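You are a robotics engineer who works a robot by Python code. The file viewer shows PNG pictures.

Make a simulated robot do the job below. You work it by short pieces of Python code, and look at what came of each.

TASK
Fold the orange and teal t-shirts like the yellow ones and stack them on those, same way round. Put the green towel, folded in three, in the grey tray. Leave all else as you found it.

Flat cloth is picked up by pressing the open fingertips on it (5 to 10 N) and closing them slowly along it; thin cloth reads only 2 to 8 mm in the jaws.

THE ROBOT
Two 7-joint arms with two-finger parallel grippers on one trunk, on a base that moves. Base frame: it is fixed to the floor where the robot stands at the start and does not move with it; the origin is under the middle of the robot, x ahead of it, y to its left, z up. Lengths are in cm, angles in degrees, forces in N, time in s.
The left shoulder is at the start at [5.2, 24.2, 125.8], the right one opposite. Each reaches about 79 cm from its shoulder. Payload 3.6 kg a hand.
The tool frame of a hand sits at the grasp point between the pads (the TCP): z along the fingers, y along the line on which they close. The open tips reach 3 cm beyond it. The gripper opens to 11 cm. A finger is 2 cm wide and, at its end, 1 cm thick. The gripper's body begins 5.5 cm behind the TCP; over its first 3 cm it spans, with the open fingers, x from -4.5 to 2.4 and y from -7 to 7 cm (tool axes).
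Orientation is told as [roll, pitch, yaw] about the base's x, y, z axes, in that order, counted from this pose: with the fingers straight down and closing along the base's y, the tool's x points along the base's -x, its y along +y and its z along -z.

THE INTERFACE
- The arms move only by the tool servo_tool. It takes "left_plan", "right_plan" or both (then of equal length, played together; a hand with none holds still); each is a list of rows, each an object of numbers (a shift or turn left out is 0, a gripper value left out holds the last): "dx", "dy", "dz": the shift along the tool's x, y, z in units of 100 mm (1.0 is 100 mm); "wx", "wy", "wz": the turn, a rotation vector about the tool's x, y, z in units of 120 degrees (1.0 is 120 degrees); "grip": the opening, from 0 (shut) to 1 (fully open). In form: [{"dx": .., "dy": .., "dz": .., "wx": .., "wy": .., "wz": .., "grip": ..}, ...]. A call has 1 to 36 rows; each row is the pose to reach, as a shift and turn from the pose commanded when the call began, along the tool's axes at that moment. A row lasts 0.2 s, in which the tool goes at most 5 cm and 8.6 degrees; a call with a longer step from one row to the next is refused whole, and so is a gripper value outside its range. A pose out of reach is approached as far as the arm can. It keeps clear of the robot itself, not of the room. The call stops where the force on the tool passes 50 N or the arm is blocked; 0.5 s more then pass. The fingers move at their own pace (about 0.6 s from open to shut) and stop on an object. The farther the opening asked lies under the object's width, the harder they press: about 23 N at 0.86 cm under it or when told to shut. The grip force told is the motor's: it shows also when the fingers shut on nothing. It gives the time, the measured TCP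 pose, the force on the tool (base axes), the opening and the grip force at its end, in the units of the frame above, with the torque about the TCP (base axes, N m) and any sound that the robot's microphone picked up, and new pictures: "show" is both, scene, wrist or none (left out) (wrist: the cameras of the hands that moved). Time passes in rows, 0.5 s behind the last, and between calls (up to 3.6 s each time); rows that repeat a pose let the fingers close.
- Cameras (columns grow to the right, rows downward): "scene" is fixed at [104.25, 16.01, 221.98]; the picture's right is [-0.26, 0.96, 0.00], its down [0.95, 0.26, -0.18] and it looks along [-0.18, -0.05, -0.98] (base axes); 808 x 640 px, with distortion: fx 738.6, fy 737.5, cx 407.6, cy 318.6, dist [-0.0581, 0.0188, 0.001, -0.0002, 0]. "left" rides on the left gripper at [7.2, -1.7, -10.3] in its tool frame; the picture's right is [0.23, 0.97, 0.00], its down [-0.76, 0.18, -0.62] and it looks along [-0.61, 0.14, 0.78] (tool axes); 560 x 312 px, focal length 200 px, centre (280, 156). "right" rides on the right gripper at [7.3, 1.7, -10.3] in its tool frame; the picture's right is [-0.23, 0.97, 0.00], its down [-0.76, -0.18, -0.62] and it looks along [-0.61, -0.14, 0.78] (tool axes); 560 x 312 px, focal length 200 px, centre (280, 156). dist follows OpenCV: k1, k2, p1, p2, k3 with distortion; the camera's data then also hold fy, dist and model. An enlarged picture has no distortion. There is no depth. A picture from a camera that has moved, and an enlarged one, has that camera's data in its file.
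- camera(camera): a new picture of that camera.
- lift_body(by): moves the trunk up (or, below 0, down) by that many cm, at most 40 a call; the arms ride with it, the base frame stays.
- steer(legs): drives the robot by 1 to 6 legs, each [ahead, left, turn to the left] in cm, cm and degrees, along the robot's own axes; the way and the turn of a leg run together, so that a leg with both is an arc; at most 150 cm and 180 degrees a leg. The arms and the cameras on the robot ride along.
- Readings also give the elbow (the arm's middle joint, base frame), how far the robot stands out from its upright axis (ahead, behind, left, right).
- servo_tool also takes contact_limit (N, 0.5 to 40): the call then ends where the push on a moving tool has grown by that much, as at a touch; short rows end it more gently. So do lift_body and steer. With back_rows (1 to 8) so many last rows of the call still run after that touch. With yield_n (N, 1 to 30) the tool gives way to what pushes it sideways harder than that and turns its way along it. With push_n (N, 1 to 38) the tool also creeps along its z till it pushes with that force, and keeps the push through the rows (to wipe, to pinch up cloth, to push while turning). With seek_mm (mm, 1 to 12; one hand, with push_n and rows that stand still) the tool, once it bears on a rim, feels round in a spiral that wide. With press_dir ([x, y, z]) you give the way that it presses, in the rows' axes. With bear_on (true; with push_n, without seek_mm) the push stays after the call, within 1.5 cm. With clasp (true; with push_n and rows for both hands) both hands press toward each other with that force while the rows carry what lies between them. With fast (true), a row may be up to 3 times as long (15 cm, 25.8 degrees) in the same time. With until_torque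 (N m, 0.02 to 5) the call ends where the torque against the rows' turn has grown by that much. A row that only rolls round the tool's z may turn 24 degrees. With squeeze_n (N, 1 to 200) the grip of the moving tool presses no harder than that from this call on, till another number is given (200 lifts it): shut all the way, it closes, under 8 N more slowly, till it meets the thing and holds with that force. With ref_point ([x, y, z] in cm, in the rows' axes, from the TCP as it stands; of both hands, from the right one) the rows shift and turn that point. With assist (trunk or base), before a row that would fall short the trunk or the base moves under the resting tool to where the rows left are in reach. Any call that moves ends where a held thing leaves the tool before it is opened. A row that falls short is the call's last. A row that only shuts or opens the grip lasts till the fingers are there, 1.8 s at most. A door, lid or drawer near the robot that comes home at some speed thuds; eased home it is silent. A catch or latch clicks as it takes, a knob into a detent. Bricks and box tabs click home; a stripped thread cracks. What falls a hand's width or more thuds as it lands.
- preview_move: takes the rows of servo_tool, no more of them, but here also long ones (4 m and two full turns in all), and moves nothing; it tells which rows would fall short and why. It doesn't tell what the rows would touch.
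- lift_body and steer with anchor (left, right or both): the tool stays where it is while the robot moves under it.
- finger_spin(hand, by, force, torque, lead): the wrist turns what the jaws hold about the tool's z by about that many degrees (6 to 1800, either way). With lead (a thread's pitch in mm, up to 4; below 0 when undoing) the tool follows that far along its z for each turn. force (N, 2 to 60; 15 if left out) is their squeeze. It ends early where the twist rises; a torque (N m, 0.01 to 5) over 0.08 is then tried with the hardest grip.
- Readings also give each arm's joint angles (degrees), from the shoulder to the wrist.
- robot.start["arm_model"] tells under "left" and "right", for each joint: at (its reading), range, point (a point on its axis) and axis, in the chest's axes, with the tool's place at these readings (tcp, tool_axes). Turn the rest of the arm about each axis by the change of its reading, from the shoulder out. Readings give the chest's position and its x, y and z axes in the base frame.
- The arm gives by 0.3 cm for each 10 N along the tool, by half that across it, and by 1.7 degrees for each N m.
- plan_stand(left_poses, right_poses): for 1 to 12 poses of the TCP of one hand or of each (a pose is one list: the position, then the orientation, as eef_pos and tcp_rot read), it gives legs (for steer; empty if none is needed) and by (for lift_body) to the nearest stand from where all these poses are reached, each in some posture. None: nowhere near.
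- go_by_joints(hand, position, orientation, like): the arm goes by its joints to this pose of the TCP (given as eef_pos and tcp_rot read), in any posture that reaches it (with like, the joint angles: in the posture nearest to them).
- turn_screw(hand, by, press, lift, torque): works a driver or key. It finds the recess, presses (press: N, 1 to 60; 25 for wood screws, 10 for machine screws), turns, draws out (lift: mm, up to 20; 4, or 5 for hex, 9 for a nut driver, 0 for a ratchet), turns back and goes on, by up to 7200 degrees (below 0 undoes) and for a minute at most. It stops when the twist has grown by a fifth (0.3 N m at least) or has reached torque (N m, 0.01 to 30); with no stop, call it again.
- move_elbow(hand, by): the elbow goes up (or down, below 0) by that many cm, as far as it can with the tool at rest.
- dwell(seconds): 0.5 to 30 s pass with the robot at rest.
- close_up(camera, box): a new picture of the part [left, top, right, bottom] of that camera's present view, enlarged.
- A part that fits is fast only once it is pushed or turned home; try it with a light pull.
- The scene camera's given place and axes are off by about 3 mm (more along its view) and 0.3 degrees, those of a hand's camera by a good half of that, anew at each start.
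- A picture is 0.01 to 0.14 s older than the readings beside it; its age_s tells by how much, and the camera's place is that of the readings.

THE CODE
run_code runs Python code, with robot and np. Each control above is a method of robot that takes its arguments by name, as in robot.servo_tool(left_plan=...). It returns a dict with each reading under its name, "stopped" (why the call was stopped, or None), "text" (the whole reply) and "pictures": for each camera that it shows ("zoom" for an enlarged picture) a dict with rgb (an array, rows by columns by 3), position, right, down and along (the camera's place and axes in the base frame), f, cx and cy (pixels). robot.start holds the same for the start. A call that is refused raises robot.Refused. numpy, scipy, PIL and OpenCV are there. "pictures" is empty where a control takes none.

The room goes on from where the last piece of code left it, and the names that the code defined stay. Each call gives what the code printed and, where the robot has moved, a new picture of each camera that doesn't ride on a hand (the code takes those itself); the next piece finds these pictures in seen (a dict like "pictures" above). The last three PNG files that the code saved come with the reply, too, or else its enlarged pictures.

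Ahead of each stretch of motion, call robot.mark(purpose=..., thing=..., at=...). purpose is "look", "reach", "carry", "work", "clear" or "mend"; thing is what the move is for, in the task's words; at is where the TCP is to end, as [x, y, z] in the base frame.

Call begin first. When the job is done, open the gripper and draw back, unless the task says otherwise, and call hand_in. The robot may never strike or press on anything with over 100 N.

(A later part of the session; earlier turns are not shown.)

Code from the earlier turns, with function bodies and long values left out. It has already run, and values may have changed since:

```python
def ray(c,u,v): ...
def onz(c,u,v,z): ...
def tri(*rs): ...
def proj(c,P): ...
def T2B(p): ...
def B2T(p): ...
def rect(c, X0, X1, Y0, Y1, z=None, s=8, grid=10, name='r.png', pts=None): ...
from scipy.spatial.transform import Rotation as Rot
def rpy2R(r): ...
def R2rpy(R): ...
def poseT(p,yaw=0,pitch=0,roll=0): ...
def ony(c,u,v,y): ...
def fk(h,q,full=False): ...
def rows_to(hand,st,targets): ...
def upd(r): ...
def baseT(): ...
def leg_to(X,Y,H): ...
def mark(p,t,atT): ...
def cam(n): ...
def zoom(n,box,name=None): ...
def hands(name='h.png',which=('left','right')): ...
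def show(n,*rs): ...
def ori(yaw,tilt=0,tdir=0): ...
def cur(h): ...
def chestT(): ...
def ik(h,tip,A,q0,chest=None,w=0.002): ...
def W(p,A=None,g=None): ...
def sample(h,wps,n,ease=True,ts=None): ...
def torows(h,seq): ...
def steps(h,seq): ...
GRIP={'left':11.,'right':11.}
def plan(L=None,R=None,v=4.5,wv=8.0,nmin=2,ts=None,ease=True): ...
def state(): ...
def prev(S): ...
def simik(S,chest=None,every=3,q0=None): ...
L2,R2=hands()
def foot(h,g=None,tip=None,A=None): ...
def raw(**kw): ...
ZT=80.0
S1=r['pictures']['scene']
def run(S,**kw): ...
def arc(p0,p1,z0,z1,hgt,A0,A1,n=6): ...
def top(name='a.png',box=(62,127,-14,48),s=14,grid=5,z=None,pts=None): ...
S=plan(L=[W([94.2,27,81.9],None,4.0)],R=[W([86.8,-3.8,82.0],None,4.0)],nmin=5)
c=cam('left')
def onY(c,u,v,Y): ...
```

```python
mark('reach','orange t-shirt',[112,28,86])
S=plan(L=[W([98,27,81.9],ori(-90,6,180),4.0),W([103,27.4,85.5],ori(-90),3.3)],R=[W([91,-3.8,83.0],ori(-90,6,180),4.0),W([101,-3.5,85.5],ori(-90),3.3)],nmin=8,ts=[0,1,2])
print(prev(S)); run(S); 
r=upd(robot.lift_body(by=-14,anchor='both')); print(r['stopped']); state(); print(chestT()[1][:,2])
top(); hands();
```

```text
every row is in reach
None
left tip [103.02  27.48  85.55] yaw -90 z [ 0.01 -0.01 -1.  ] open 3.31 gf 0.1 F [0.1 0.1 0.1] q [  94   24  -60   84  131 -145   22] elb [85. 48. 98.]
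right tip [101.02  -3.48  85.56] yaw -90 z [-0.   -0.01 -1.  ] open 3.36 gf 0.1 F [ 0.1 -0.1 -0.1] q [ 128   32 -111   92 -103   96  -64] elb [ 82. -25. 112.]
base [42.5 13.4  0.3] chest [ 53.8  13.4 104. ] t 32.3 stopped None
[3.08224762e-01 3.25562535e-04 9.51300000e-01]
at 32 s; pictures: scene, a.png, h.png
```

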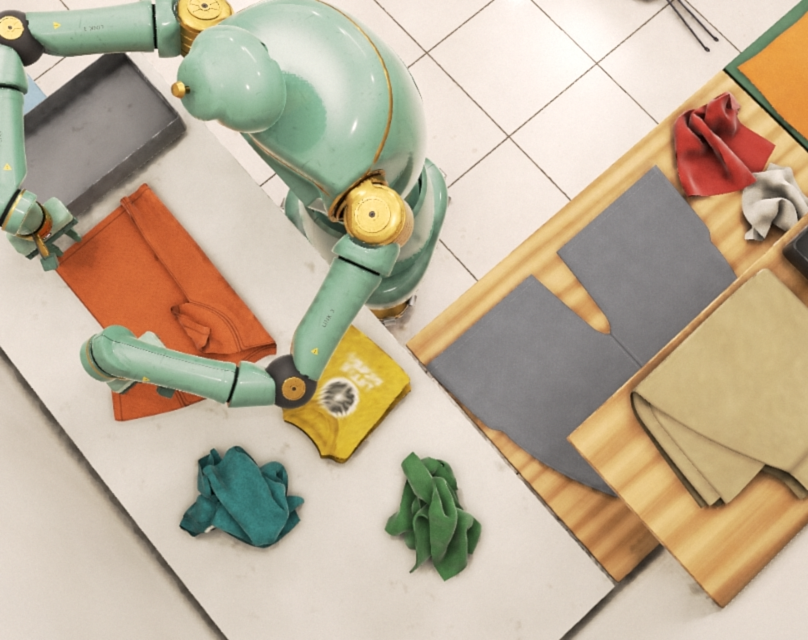

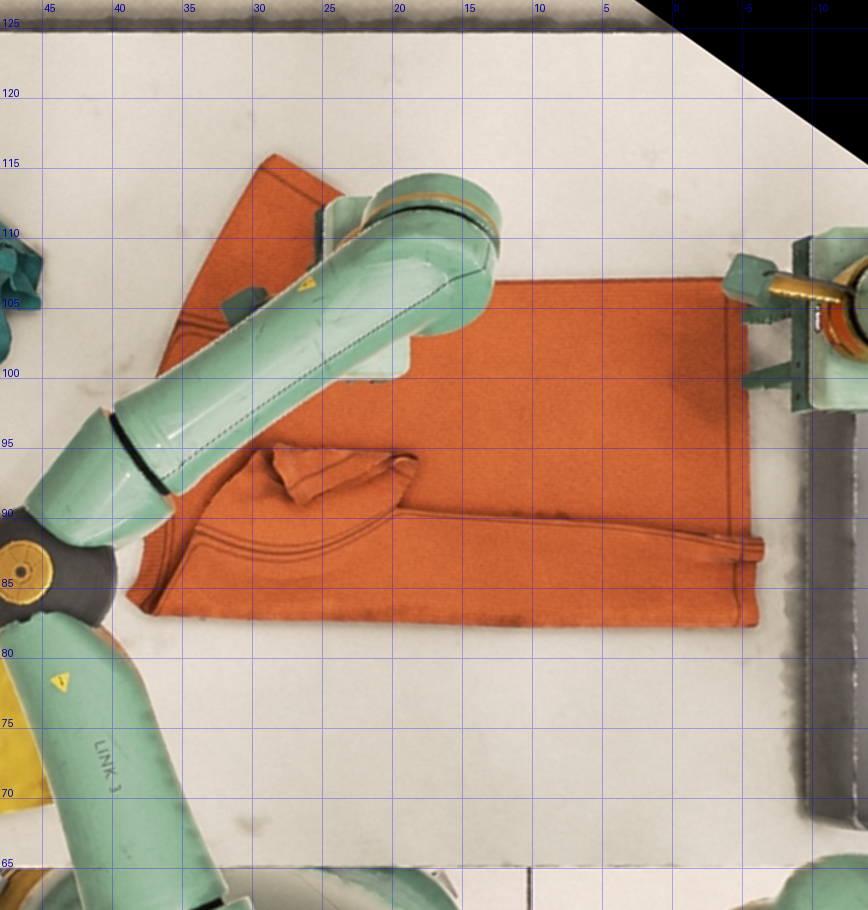

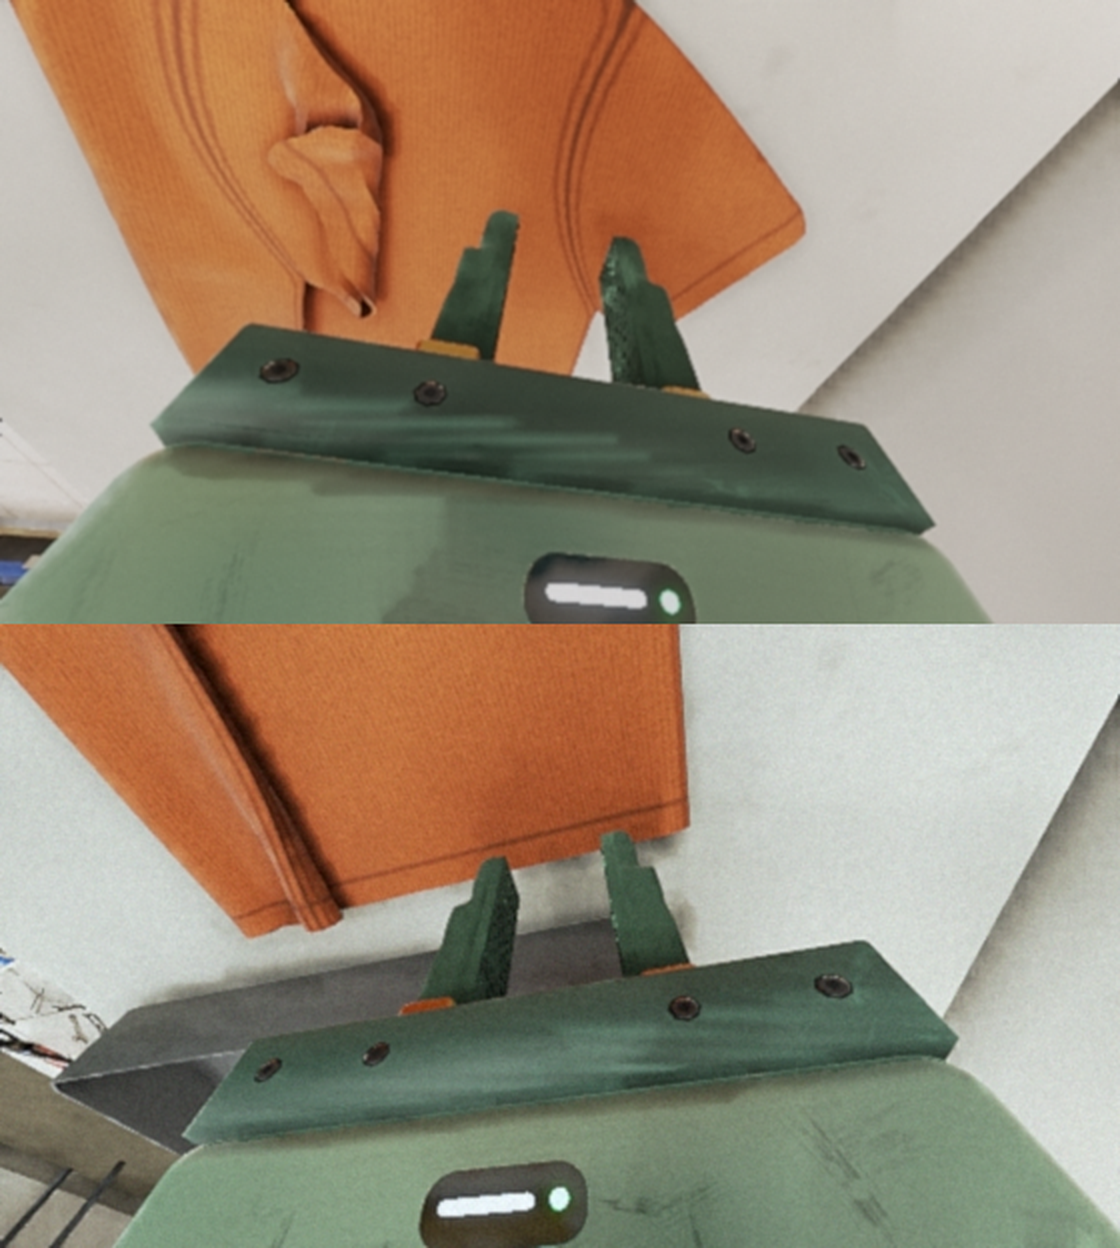

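```python
cl=cam('left');cr=cam('right')
print(B2T(onz(cl,402.5,116,ZT+.2)).round(1),B2T(onz(cl,400,103,ZT+.2)).round(1),B2T(onz(cr,344.5,101,ZT+.2)).round(1))
def pinch(L=None,R=None,n=8,push=7,press_dir=None,nstill=6,dz=0.9):
    # L/R: shift (table frame xy) of the tool while it closes; the tool starts just over the cloth
    kw={}
    for h,sh in(('left',L),('right',R)):
        if sh is None: continue
        p,A=cur(h);g0=GRIP[h];rows=[]
        dn=A.T@np.array([0,0,-dz/10])
        for i in range(nstill): rows.append(dict(dx=float(dn[0]),dy=float(dn[1]),dz=float(dn[2])))
        for t in np.arange(1,n+1)/n:
            d=dn+A.T@np.array([sh[0],sh[1],0])/10*t
            rows.append(dict(dx=float(d[0]),dy=float(d[1]),dz=float(d[2]),grip=float(g0*(1-t)/11)))
        rows+= [rows[-1]]*3
        kw[h+'_plan']=rows
    if press_dir is not None: kw['press_dir']=[float(x) for x in press_dir]
    return raw(push_n=push,**kw)
S=plan(L=[W([110,27.8,84.5]),W([112.9,27.9,81.5])],R=[W([103.8,-3.4,84.3]),W([104.65,-3.4,81.6])],nmin=7,ts=[0,1,1.7])
print(prev(S))
```

```text
[115.8  28.2  80.2] [114.7  29.4  80.2] [107.   -5.4  80.2]
every row is in reach
at 32 s; pictures: scene
```

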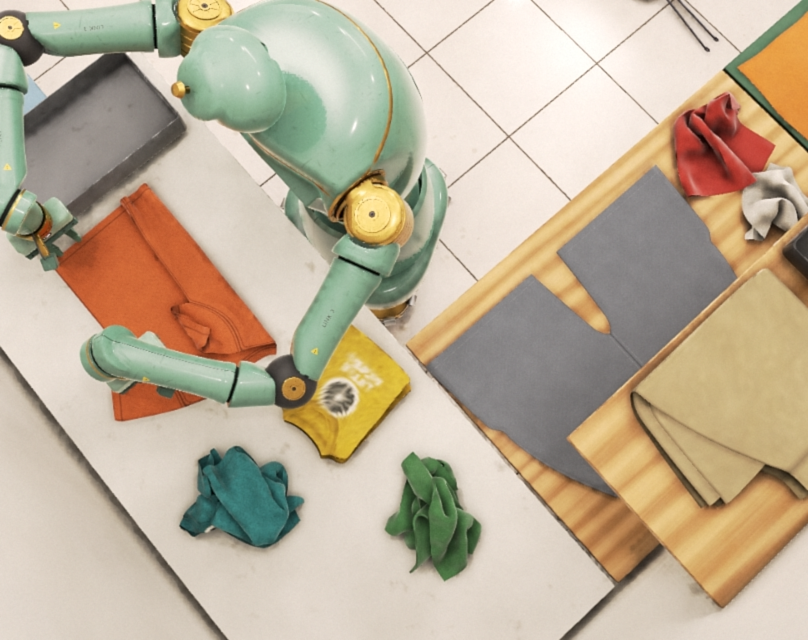

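```python
mark('reach','orange t-shirt',[112.7,27.9,83.1])
S=plan(L=[W([110,27.8,84.5]),W([112.7,27.9,81.3])],R=[W([103.8,-3.4,84.3]),W([104.5,-3.4,81.4])],nmin=7,ts=[0,1,1.7])
run(S); pinch(L=(-1.5,0),R=(-1.5,0),dz=0.7,nstill=5); state(); hands();
```

```text
left tip [111.09  27.82  80.02] yaw -90 z [ 0.   -0.01 -1.  ] open 0.34 gf 23.4 F [ 1.2 -0.2  5.3] q [  91   11  -53   53  104 -132   -9] elb [86. 41. 96.]
right tip [102.94  -3.41  80.17] yaw -90 z [ 0.   -0.01 -1.  ] open 0.41 gf 22.6 F [ 1.6 -0.2  8.1] q [ 121   30 -112   86 -105   91  -64] elb [ 84. -24. 109.]
base [42.5 13.4  0.3] chest [ 53.8  13.4 104. ] t 38.2 stopped None
at 38 s; pictures: scene, h.png
```

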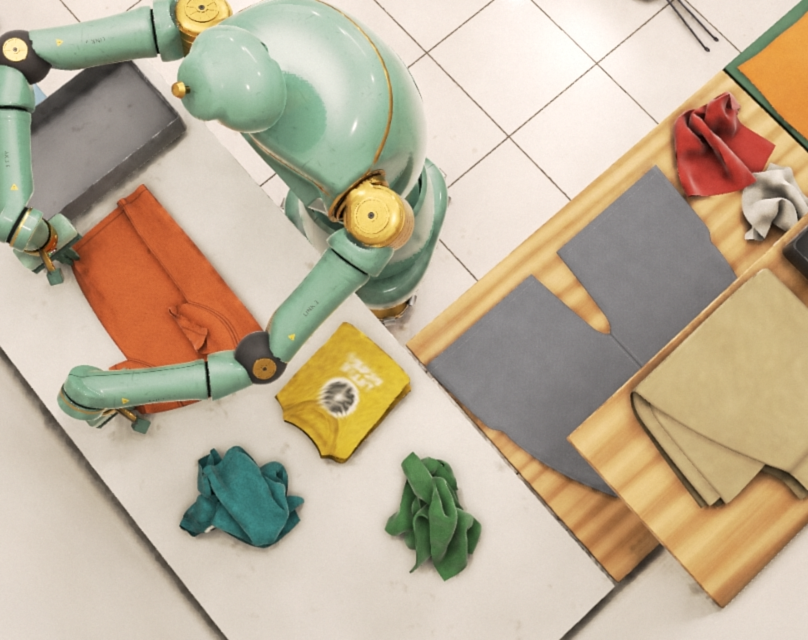

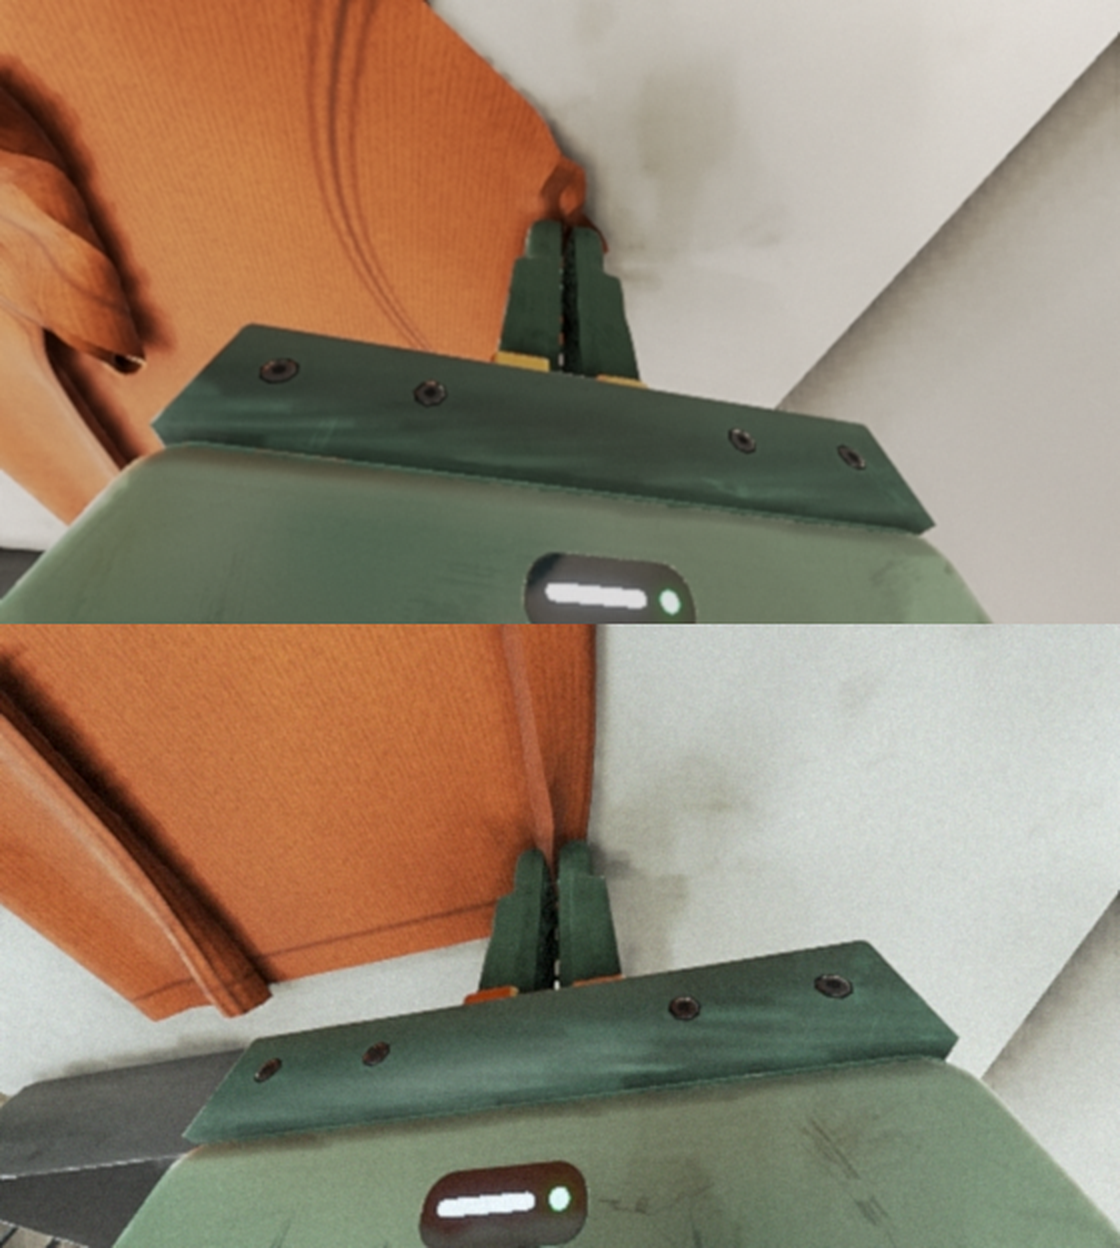

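```python
Lw=arc([111.1,27.8],[89.6,27.6],80.6,82.4,8.3,ori(-90),ori(-90,35,0))
Rw=arc([102.9,-3.4],[95.9,-3.4],80.6,81.7,3.0,ori(-90),ori(-90,35,0))
S=plan(L=Lw,R=Rw,ts=np.arange(7),nmin=20)
print(prev(S))
mark('work','orange t-shirt',[87.9,27.6,84.9])
run(S); state(); top(); hands();
```

```text
left hand would fall short: row 19, 20 (row 19: joint 4 at its end (1 is at the shoulder); short by 0.5 cm and 1.0 degrees; the last pose is in reach with the trunk moved by 5.0 cm; with assist the robot looks for a place from which the rows are in reach)
  >> ['left hand out of reach, approached as far as the arm can: row 19 (row 19: joint 4 at its end (1 is at the shoulder); short by 0.5 cm and 1.0 degrees)']
left tip [89.96 27.54 82.83] yaw -90 z [ 0.55  0.   -0.83] open 0.31 gf 23.3 F [-0.1 -0.3  0. ] q [  86   40  -74  144   98 -137   52] elb [80. 56. 95.]
right tip [95.89 -3.39 81.56] yaw -90 z [ 0.56  0.01 -0.83] open 0.38 gf 23.1 F [-0.3  0.3 -0.4] q [ 125   44 -117  134 -153   86  -16] elb [ 79. -30. 109.]
base [42.5 13.4  0.3] chest [ 53.8  13.4 104. ] t 42.4 stopped None
at 43 s; pictures: scene, a.png, h.png
```

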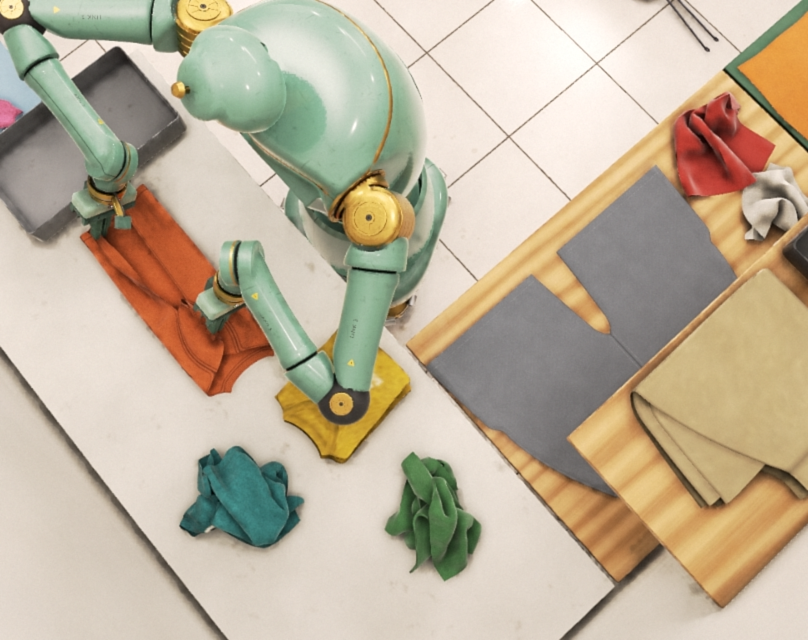

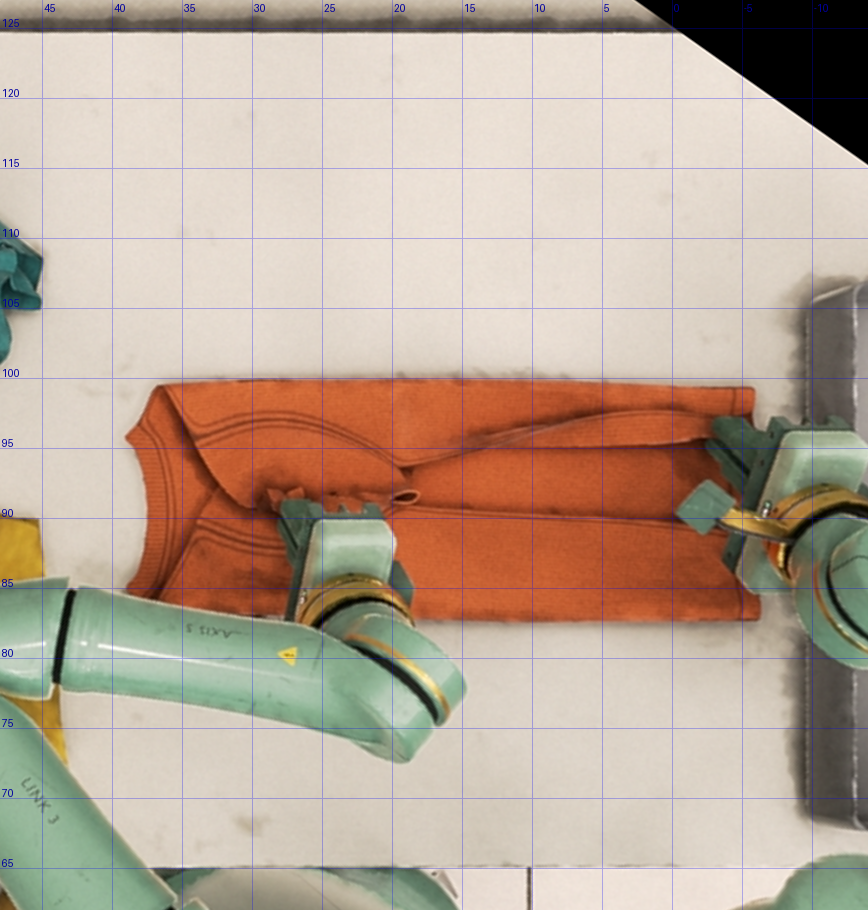

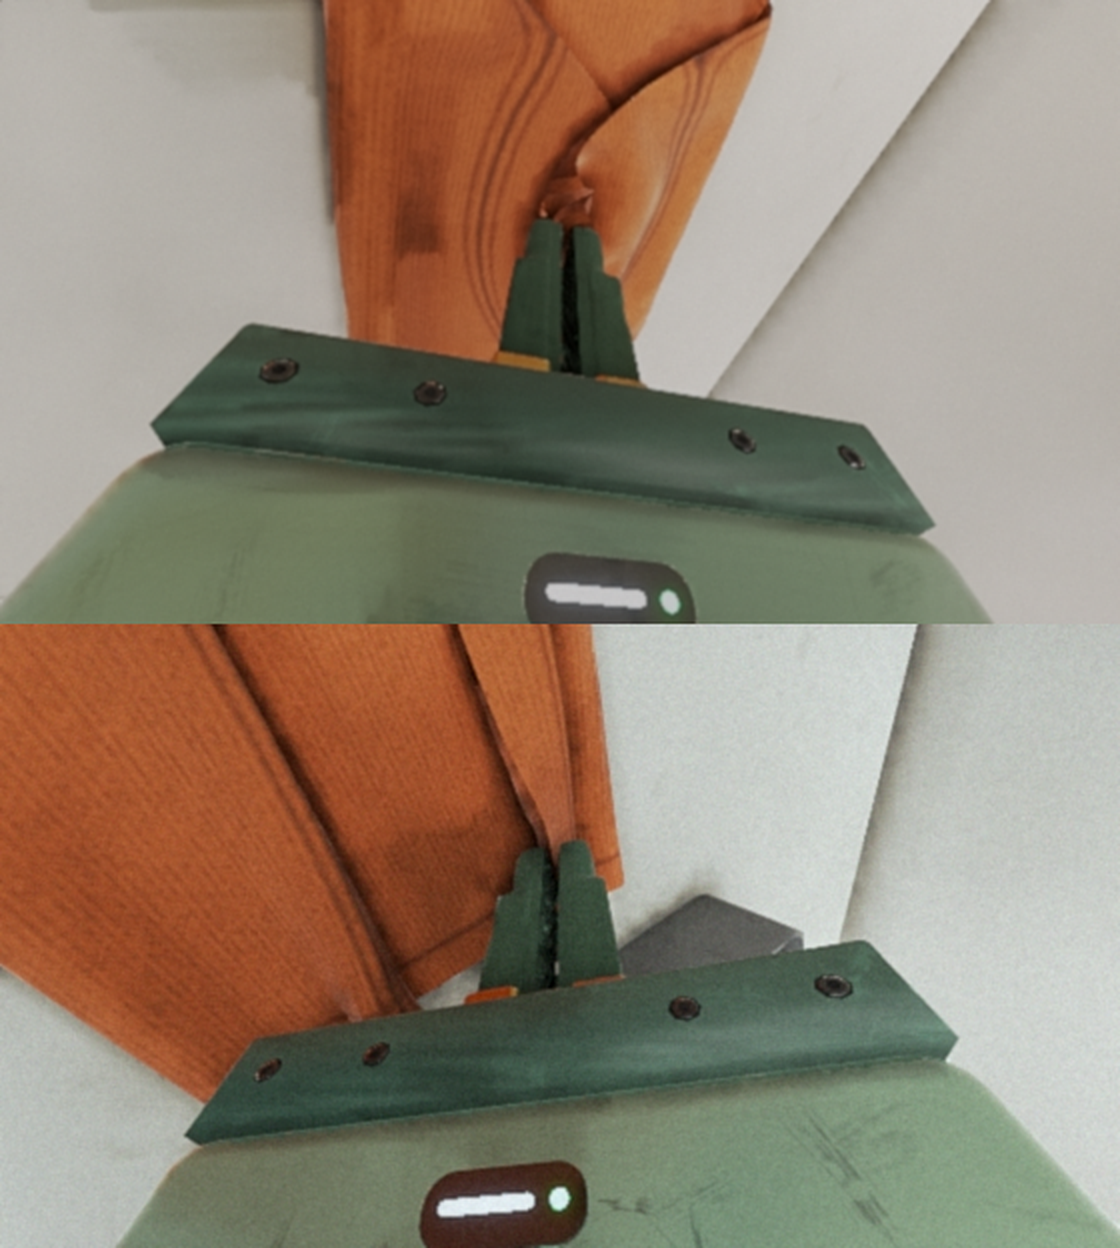

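```python
mark('clear','orange t-shirt',[88,27.6,91])
S=plan(L=[W([88.9,27.6,83.4],ori(-90,27,0),3.6),W([87.5,27.6,85.0],ori(-90,17,0),4.2),W([90,29,90],ori(-100,5,0),4.2)],
       R=[W([94.7,-3.4,82.4],ori(-90,30,0),3.6),W([92.8,-3.4,84.0],ori(-90,22,0),4.2),W([89,0,90],ori(-100,18,0),4.2)],ts=[0,1.6,2.6,4.2],nmin=11)
print(prev(S)); run(S); state(); top(); hands();
```

```text
every row is in reach
left tip [89.97 28.95 89.96] yaw -100 z [ 0.09 -0.   -1.  ] open 4.06 gf 0.0 F [-0.1 -0.1 -0.1] q [ 105   40  -70  122  143 -135   31] elb [ 81.  56. 103.]
right tip [8.903e+01 5.000e-02 8.990e+01] yaw -101 z [ 0.31 -0.   -0.95] open 4.08 gf 0.0 F [-0.1  0.  -0.1] q [ 136   39 -102  132 -118   97  -17] elb [ 79. -28. 115.]
base [42.5 13.4  0.3] chest [ 53.8  13.4 104. ] t 46.2 stopped None
at 46 s; pictures: scene, a.png, h.png
```

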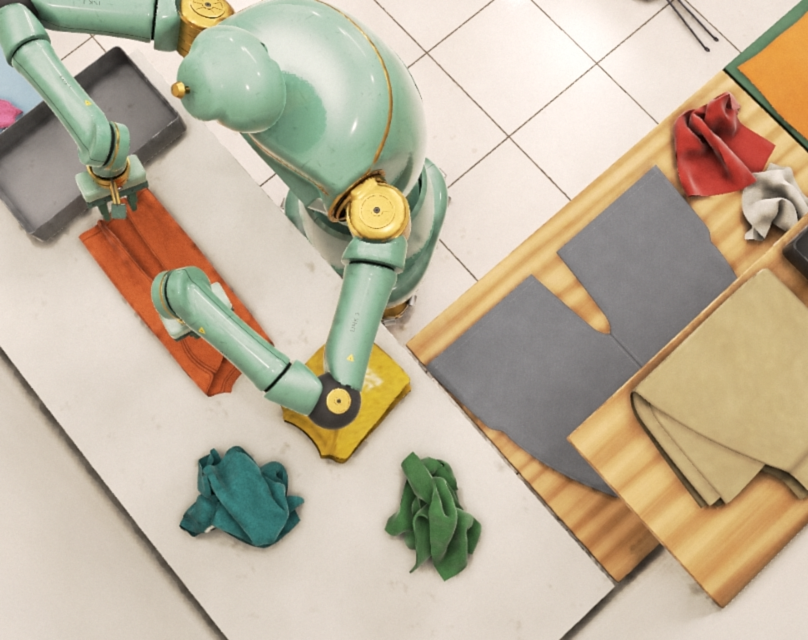

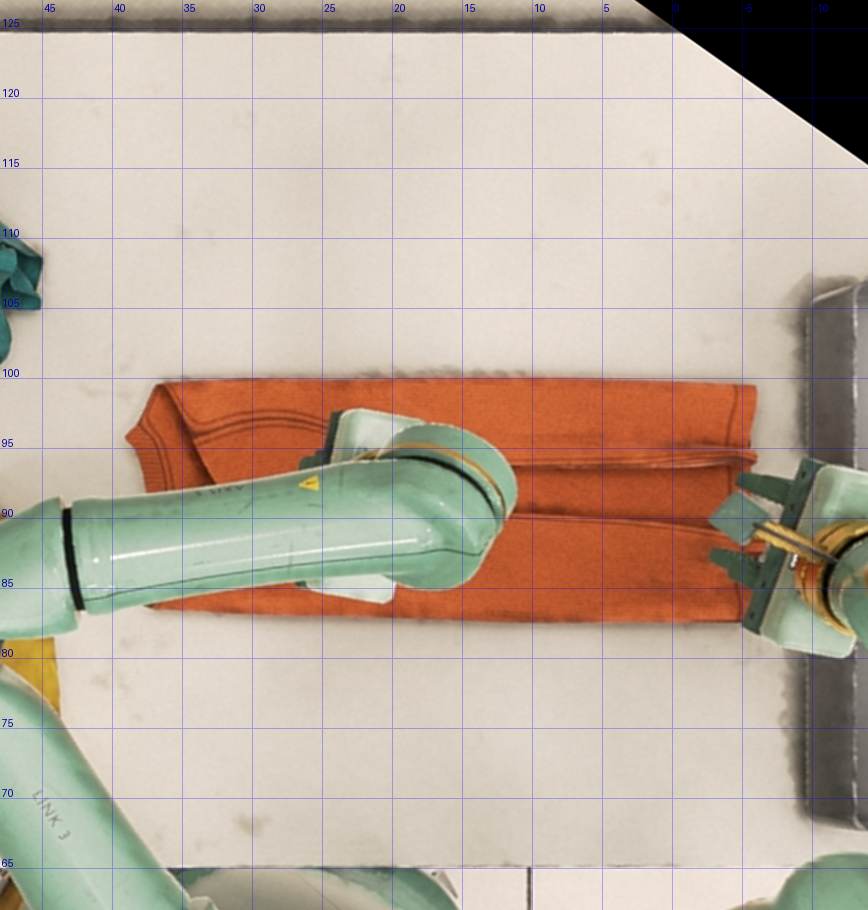

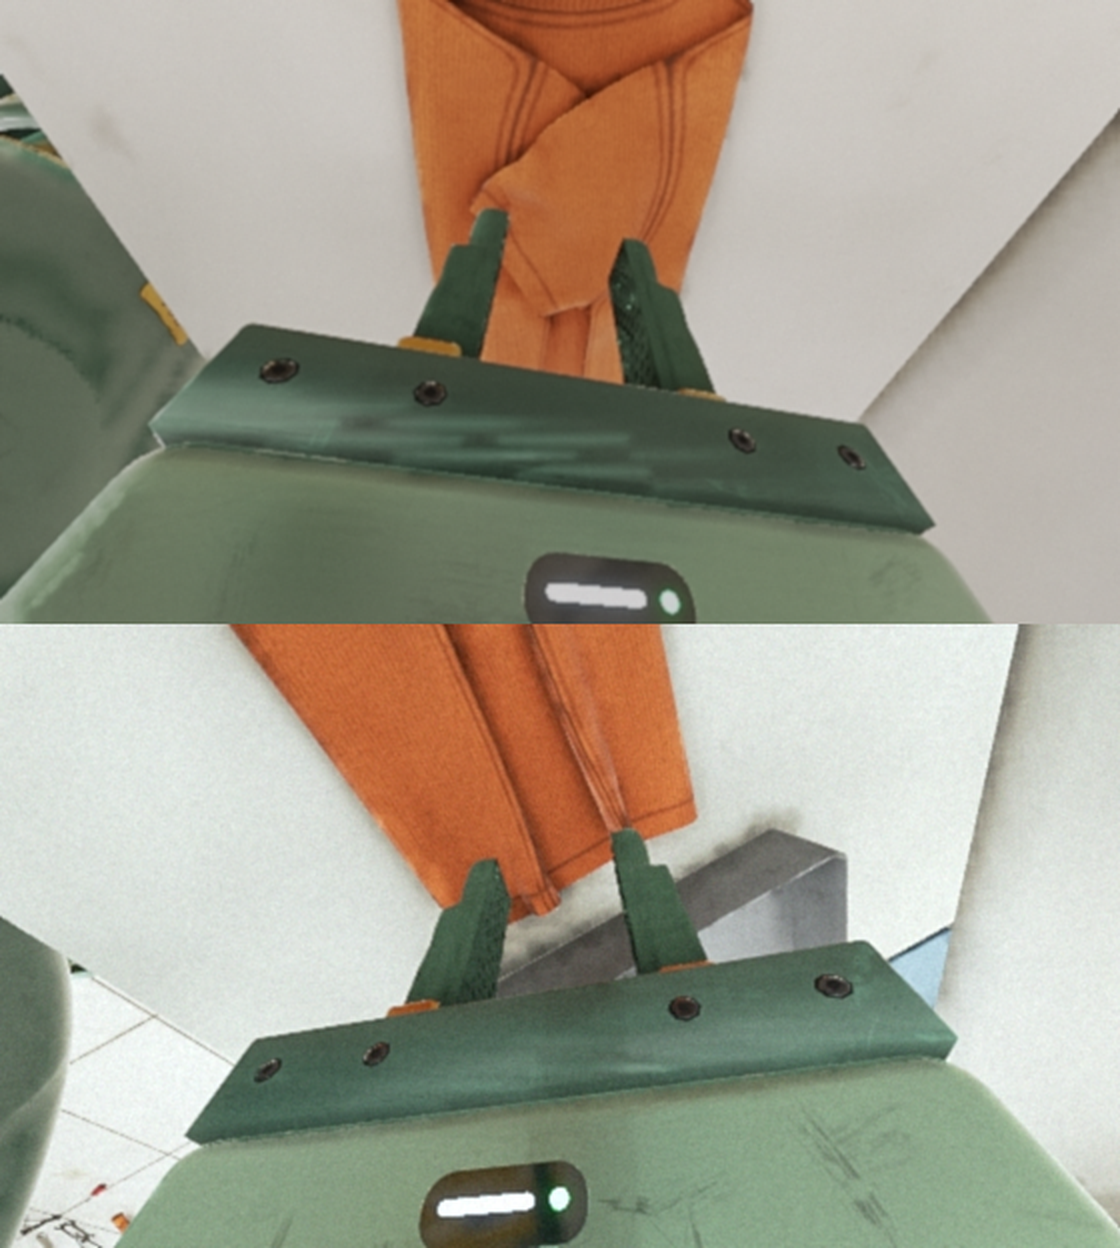

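```python
np.set_printoptions(suppress=True)
def tl(A,deg,tdir):
    t=np.radians(tdir); return Rot.from_rotvec(np.radians(deg)*np.array([np.sin(t),-np.cos(t),0])).as_matrix()@A
for tr in (12,20):
  AL=ori(-179.9);AR=ori(-179.9,tr,0)
  Lw=[W([97,33.5,87],ori(-160),3.6),W([98.1,34.8,82],AL,3.6)]
  Rw=[W([85.5,24,89],ori(-160,tr,0),3.6),W([85.2,35,82.3],AR,3.6)]
  Lw2=[W([98.1,39.5,84],AL,0)]+arc([98.1,39.5],[98.1,4.5],84,82.3,14,AL,tl(AL,20,90))
  Rw2=[W([85.2,39.5,84],AR,0)]+arc([85.2,39.5],[85.2,4.5],84,82.3,14,AR,tl(AR,20,90))
  S=plan(L=Lw+Lw2,R=Rw+Rw2,ts=[0,3,5,6,7,8,9,10,11,12])
  print(tr,len(S['left']),prev(S))
simik(S,every=4)
```

```text
12 33 left hand would fall short: row 32, 33 (row 32: joint 2 at its end (1 is at the shoulder); short by 0.8 cm and 0.0 degrees; the last pose is in reach with the trunk moved by -5.0 cm; with assist the robot looks for a place from which the rows are in reach)
right hand would fall short: row 14, 15, 16, 17, 18, 19 (row 14: joint 2 at its end (1 is at the shoulder); short by 2.0 cm and 4.0 degrees; another posture of the arm reaches the last pose; with assist the robot looks for a place from which the rows are in reach)
20 33 left hand would fall short: row 32, 33 (row 32: joint 2 at its end (1 is at the shoulder); short by 0.8 cm and 0.0 degrees; the last pose is in reach with the trunk moved by -5.0 cm; with assist the robot looks for a place from which the rows are in reach)
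right hand would fall short: row 13, 14, 15, 16, 17, 18, 19, 31, 32, 33 (row 13: joint 2 at its end (1 is at the shoulder); short by 0.4 cm and 0.0 degrees; the last pose is in reach with the trunk moved by 5.0 cm; with assist the robot looks for a place from which the rows are in reach)
l 0 [90. 29. 90.] [ 104   40  -69  121  143 -135   29] err 0.0 0.0 elb [ 81.  56. 103.]
l 4 [94. 32. 89.] [  95   39  -60  111  146 -148   -2] err 0.0 0.0 elb [81. 55. 99.]
l 8 [97. 34. 87.] [  88   36  -52  103  151 -162  -29] err 0.0 0.0 elb [81. 54. 96.]
l 12 [98. 34. 82.] [  78   34  -46  102  143 -164  -49] err 0.0 0.0 elb [80. 53. 92.]
l 16 [98. 39. 85.] [  82   41  -46  101  148 -164  -57] err 0.0 0.0 elb [79. 57. 94.]
l 20 [98. 32. 95.] [ 110   32  -69   94  162 -161  -47] err 0.0 0.0 elb [ 83.  52. 106.]
l 24 [98. 19. 97.] [ 119   10  -77   78  163 -159  -41] err 0.0 0.0 elb [ 86.  40. 110.]
l 28 [98.  8. 90.] [ 110  -14  -76   55  149 -161  -42] err 0.0 0.0 elb [ 85.  27. 105.]
l 32 [98.  4. 82.] [ 107  -23  -90   43  133 -137  -64] err 0.5 0.7 elb [ 83.  23. 103.]
r 0 [89.  1. 90.] [ 135   38 -102  132 -118   97  -14] err 0.0 0.0 elb [ 79. -28. 115.]
r 4 [87. 13. 90.] [ 129   14  -94  122 -123  104   25] err 0.0 0.0 elb [ 85. -15. 114.]
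r 8 [85. 24. 89.] [ 125   -8  -91  103 -129  110   56] err 0.0 0.0 elb [ 85.  -4. 112.]
r 12 [85. 33. 83.] [ 108  -23  -90   84 -148  117   63] err 0.4 0.6 elb [ 83.   4. 104.]
r 16 [85. 39. 85.] [ 113  -23  -90   82 -138  106   71] err 4.5 6.0 elb [ 83.   4. 106.]
r 20 [85. 32. 95.] [ 126  -17  -81   87 -132  115   68] err 0.0 0.0 elb [ 83.   1. 113.]
r 24 [85. 19. 97.] [ 122    8  -75  116 -132  117   72] err 0.0 0.0 elb [ 86. -12. 112.]
r 28 [85.  8. 90.] [ 109   34  -75  139 -136  109   73] err 0.0 0.0 elb [ 83. -26. 105.]
r 32 [85.  4. 82.] [  92   45  -78  144 -148   99   70] err 0.5 0.6 elb [ 79. -31.  98.]
at 46 s; pictures: scene
```

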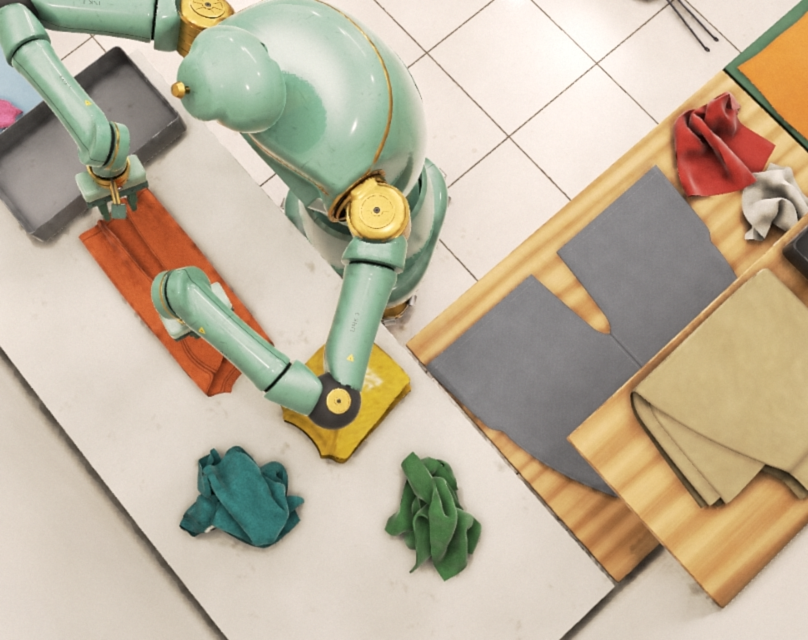

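```python
def drive(X,Y,H,**kw):
    r=upd(robot.steer(legs=[leg_to(X,Y,H)],**kw))
    extra=[l for l in r['text'].split('\n') if not any(l.startswith(k) for k in('time','left_','right_','trunk travel','robot x','stands','chest','left joints','right joints'))]
    print('drive ->',baseT().round(1),r['stopped'],extra); return r
mark('reach','orange t-shirt',[98.1,34.8,85])
drive(42.5,19.8,0.3)
AL=ori(-179.9);AR=ori(-179.9,15,0)
S=plan(L=[W([97,35,87.5],ori(-155),3.8),W([98.1,34.8,82.6],AL,3.6)],R=[W([85.5,26,88.5],ori(-155,15,0),3.8),W([85.2,35,82.9],AR,3.6)])
t=prev(S); print(t)
if 'every' in t: run(S); state(); cl,cr=hands()
```

```text
drive -> [43.1 19.7  0. ] None []
every row is in reach
left tip [98.06 34.88 82.59] yaw -180 z [-0. -0. -1.] open 3.74 gf 0.0 F [-0.1 -0.1  0. ] q [  89   31  -62   99  131 -141  -63] elb [83. 58. 96.]
right tip [85.22 35.05 82.86] yaw -180 z [ 0.26 -0.   -0.97] open 3.48 gf 0.1 F [-0.1  0.  -0.1] q [ 116  -15  -94   92 -131  107   73] elb [ 85.   7. 107.]
base [43.1 19.7  0. ] chest [ 53.8  19.8 104. ] t 50.3 stopped None
at 50 s; pictures: scene, h.png
```

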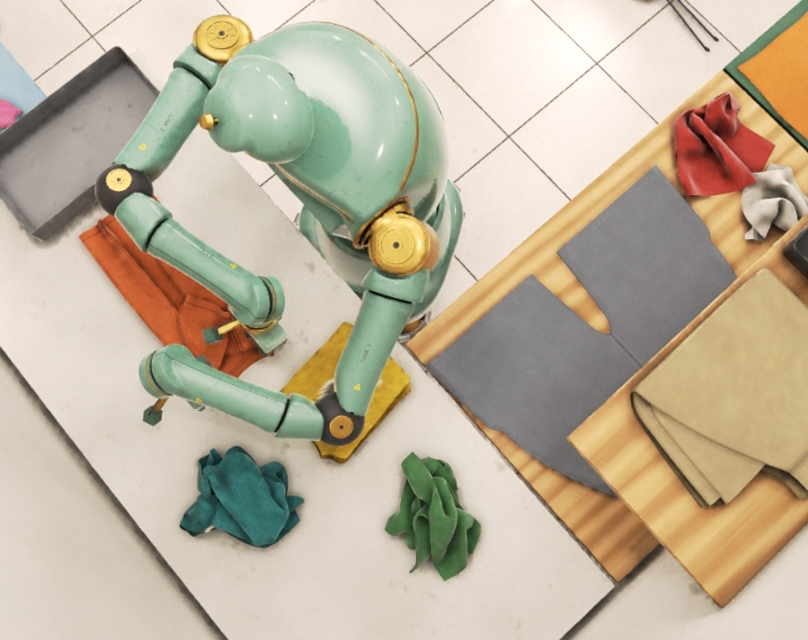

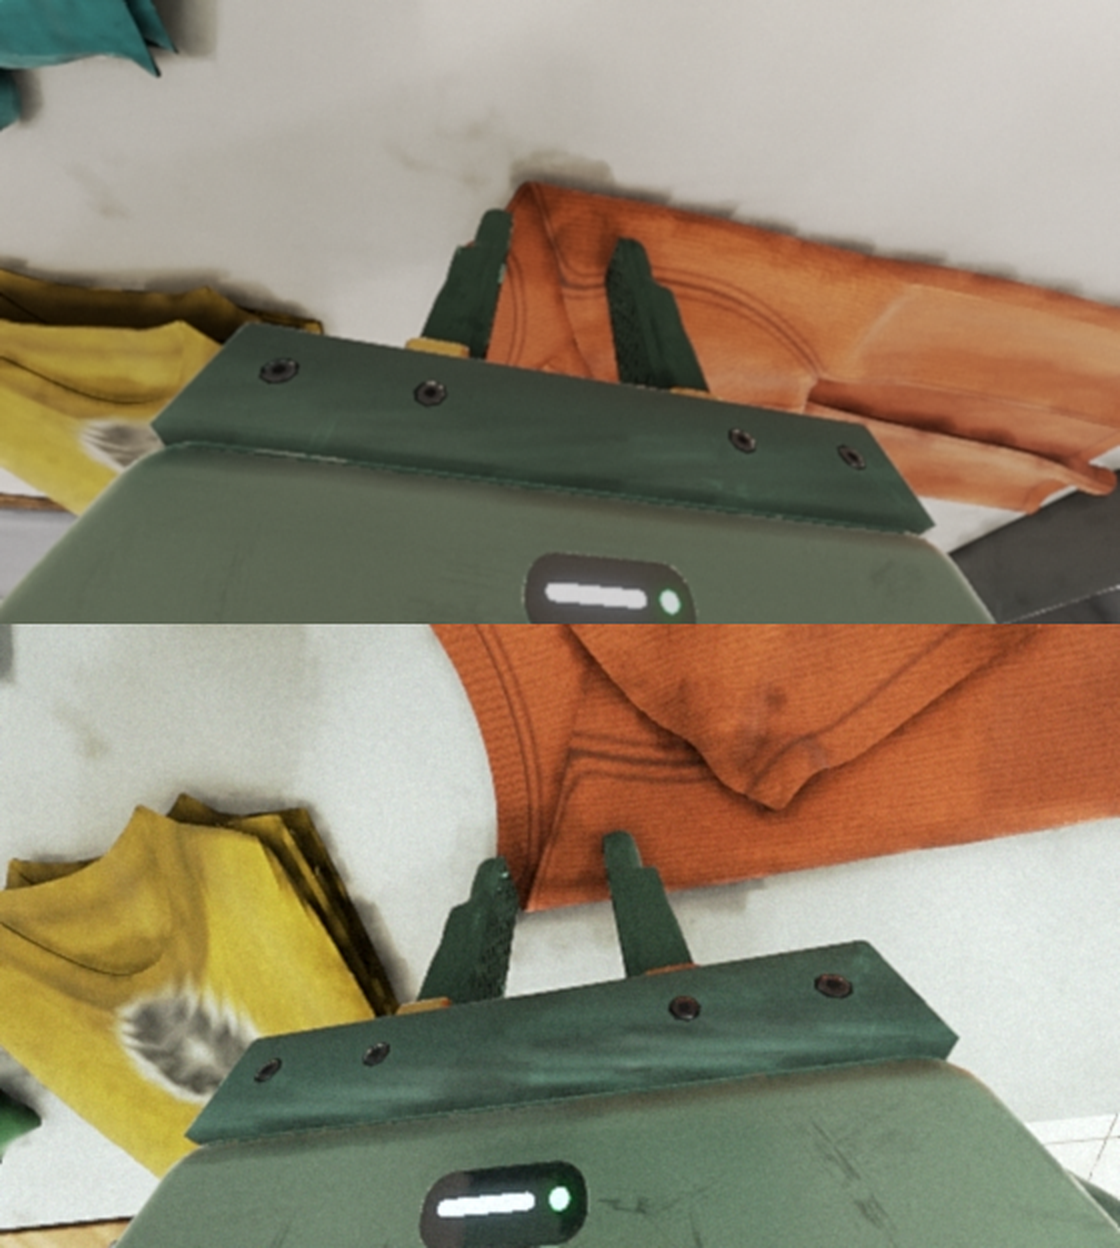

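```python
rect(cl,88,106,25,43,z=ZT+.4,s=30,grid=2,name='a.png',pts=foot('left'))
rect(cr,78,96,25,43,z=ZT+.4,s=30,grid=2,name='b.png',pts=foot('right'));
```

```text
at 50 s; pictures: a.png, b.png
```

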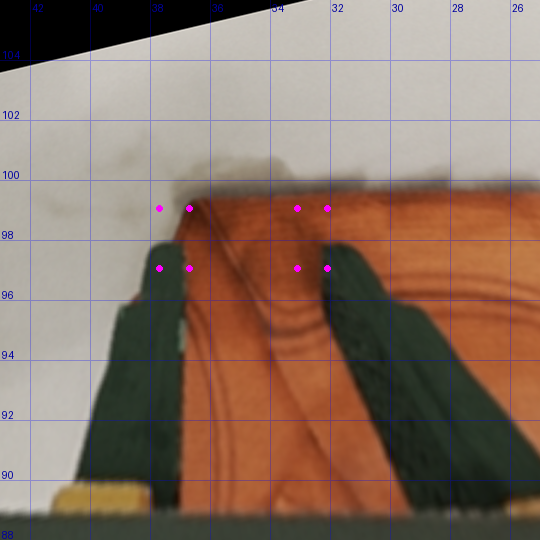

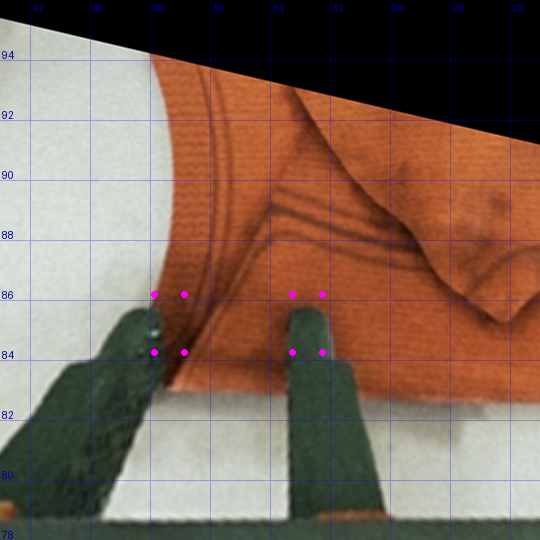

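```python
mark('reach','orange t-shirt',[97.9,34.6,83.3])
S=plan(L=[W([97.9,34.6,81.5],tl(AL,2.5,-90))],R=[W([84.9,35,81.9],tl(AR,2.5,-90))],nmin=3)
run(S); pinch(L=(0,0.8),R=(0,0.8),dz=0.7,nstill=5); state(); hands(); top();
```

```text
left tip [97.92 35.17 80.14] yaw 180 z [ 0.   -0.05 -1.  ] open 0.74 gf 7.1 F [-0.2 -1.8  7.6] q [  82   32  -58  100  125 -138  -68] elb [81. 58. 93.]
right tip [85.11 35.73 80.59] yaw 180 z [ 0.26 -0.05 -0.96] open 0.55 gf 4.2 F [-0.1 -0.8  5.7] q [ 114  -19  -98   87 -131  106   73] elb [ 84.   9. 106.]
base [43.1 19.7  0. ] chest [ 53.7  19.8 104. ] t 54.8 stopped None
at 55 s; pictures: scene, h.png, a.png
```

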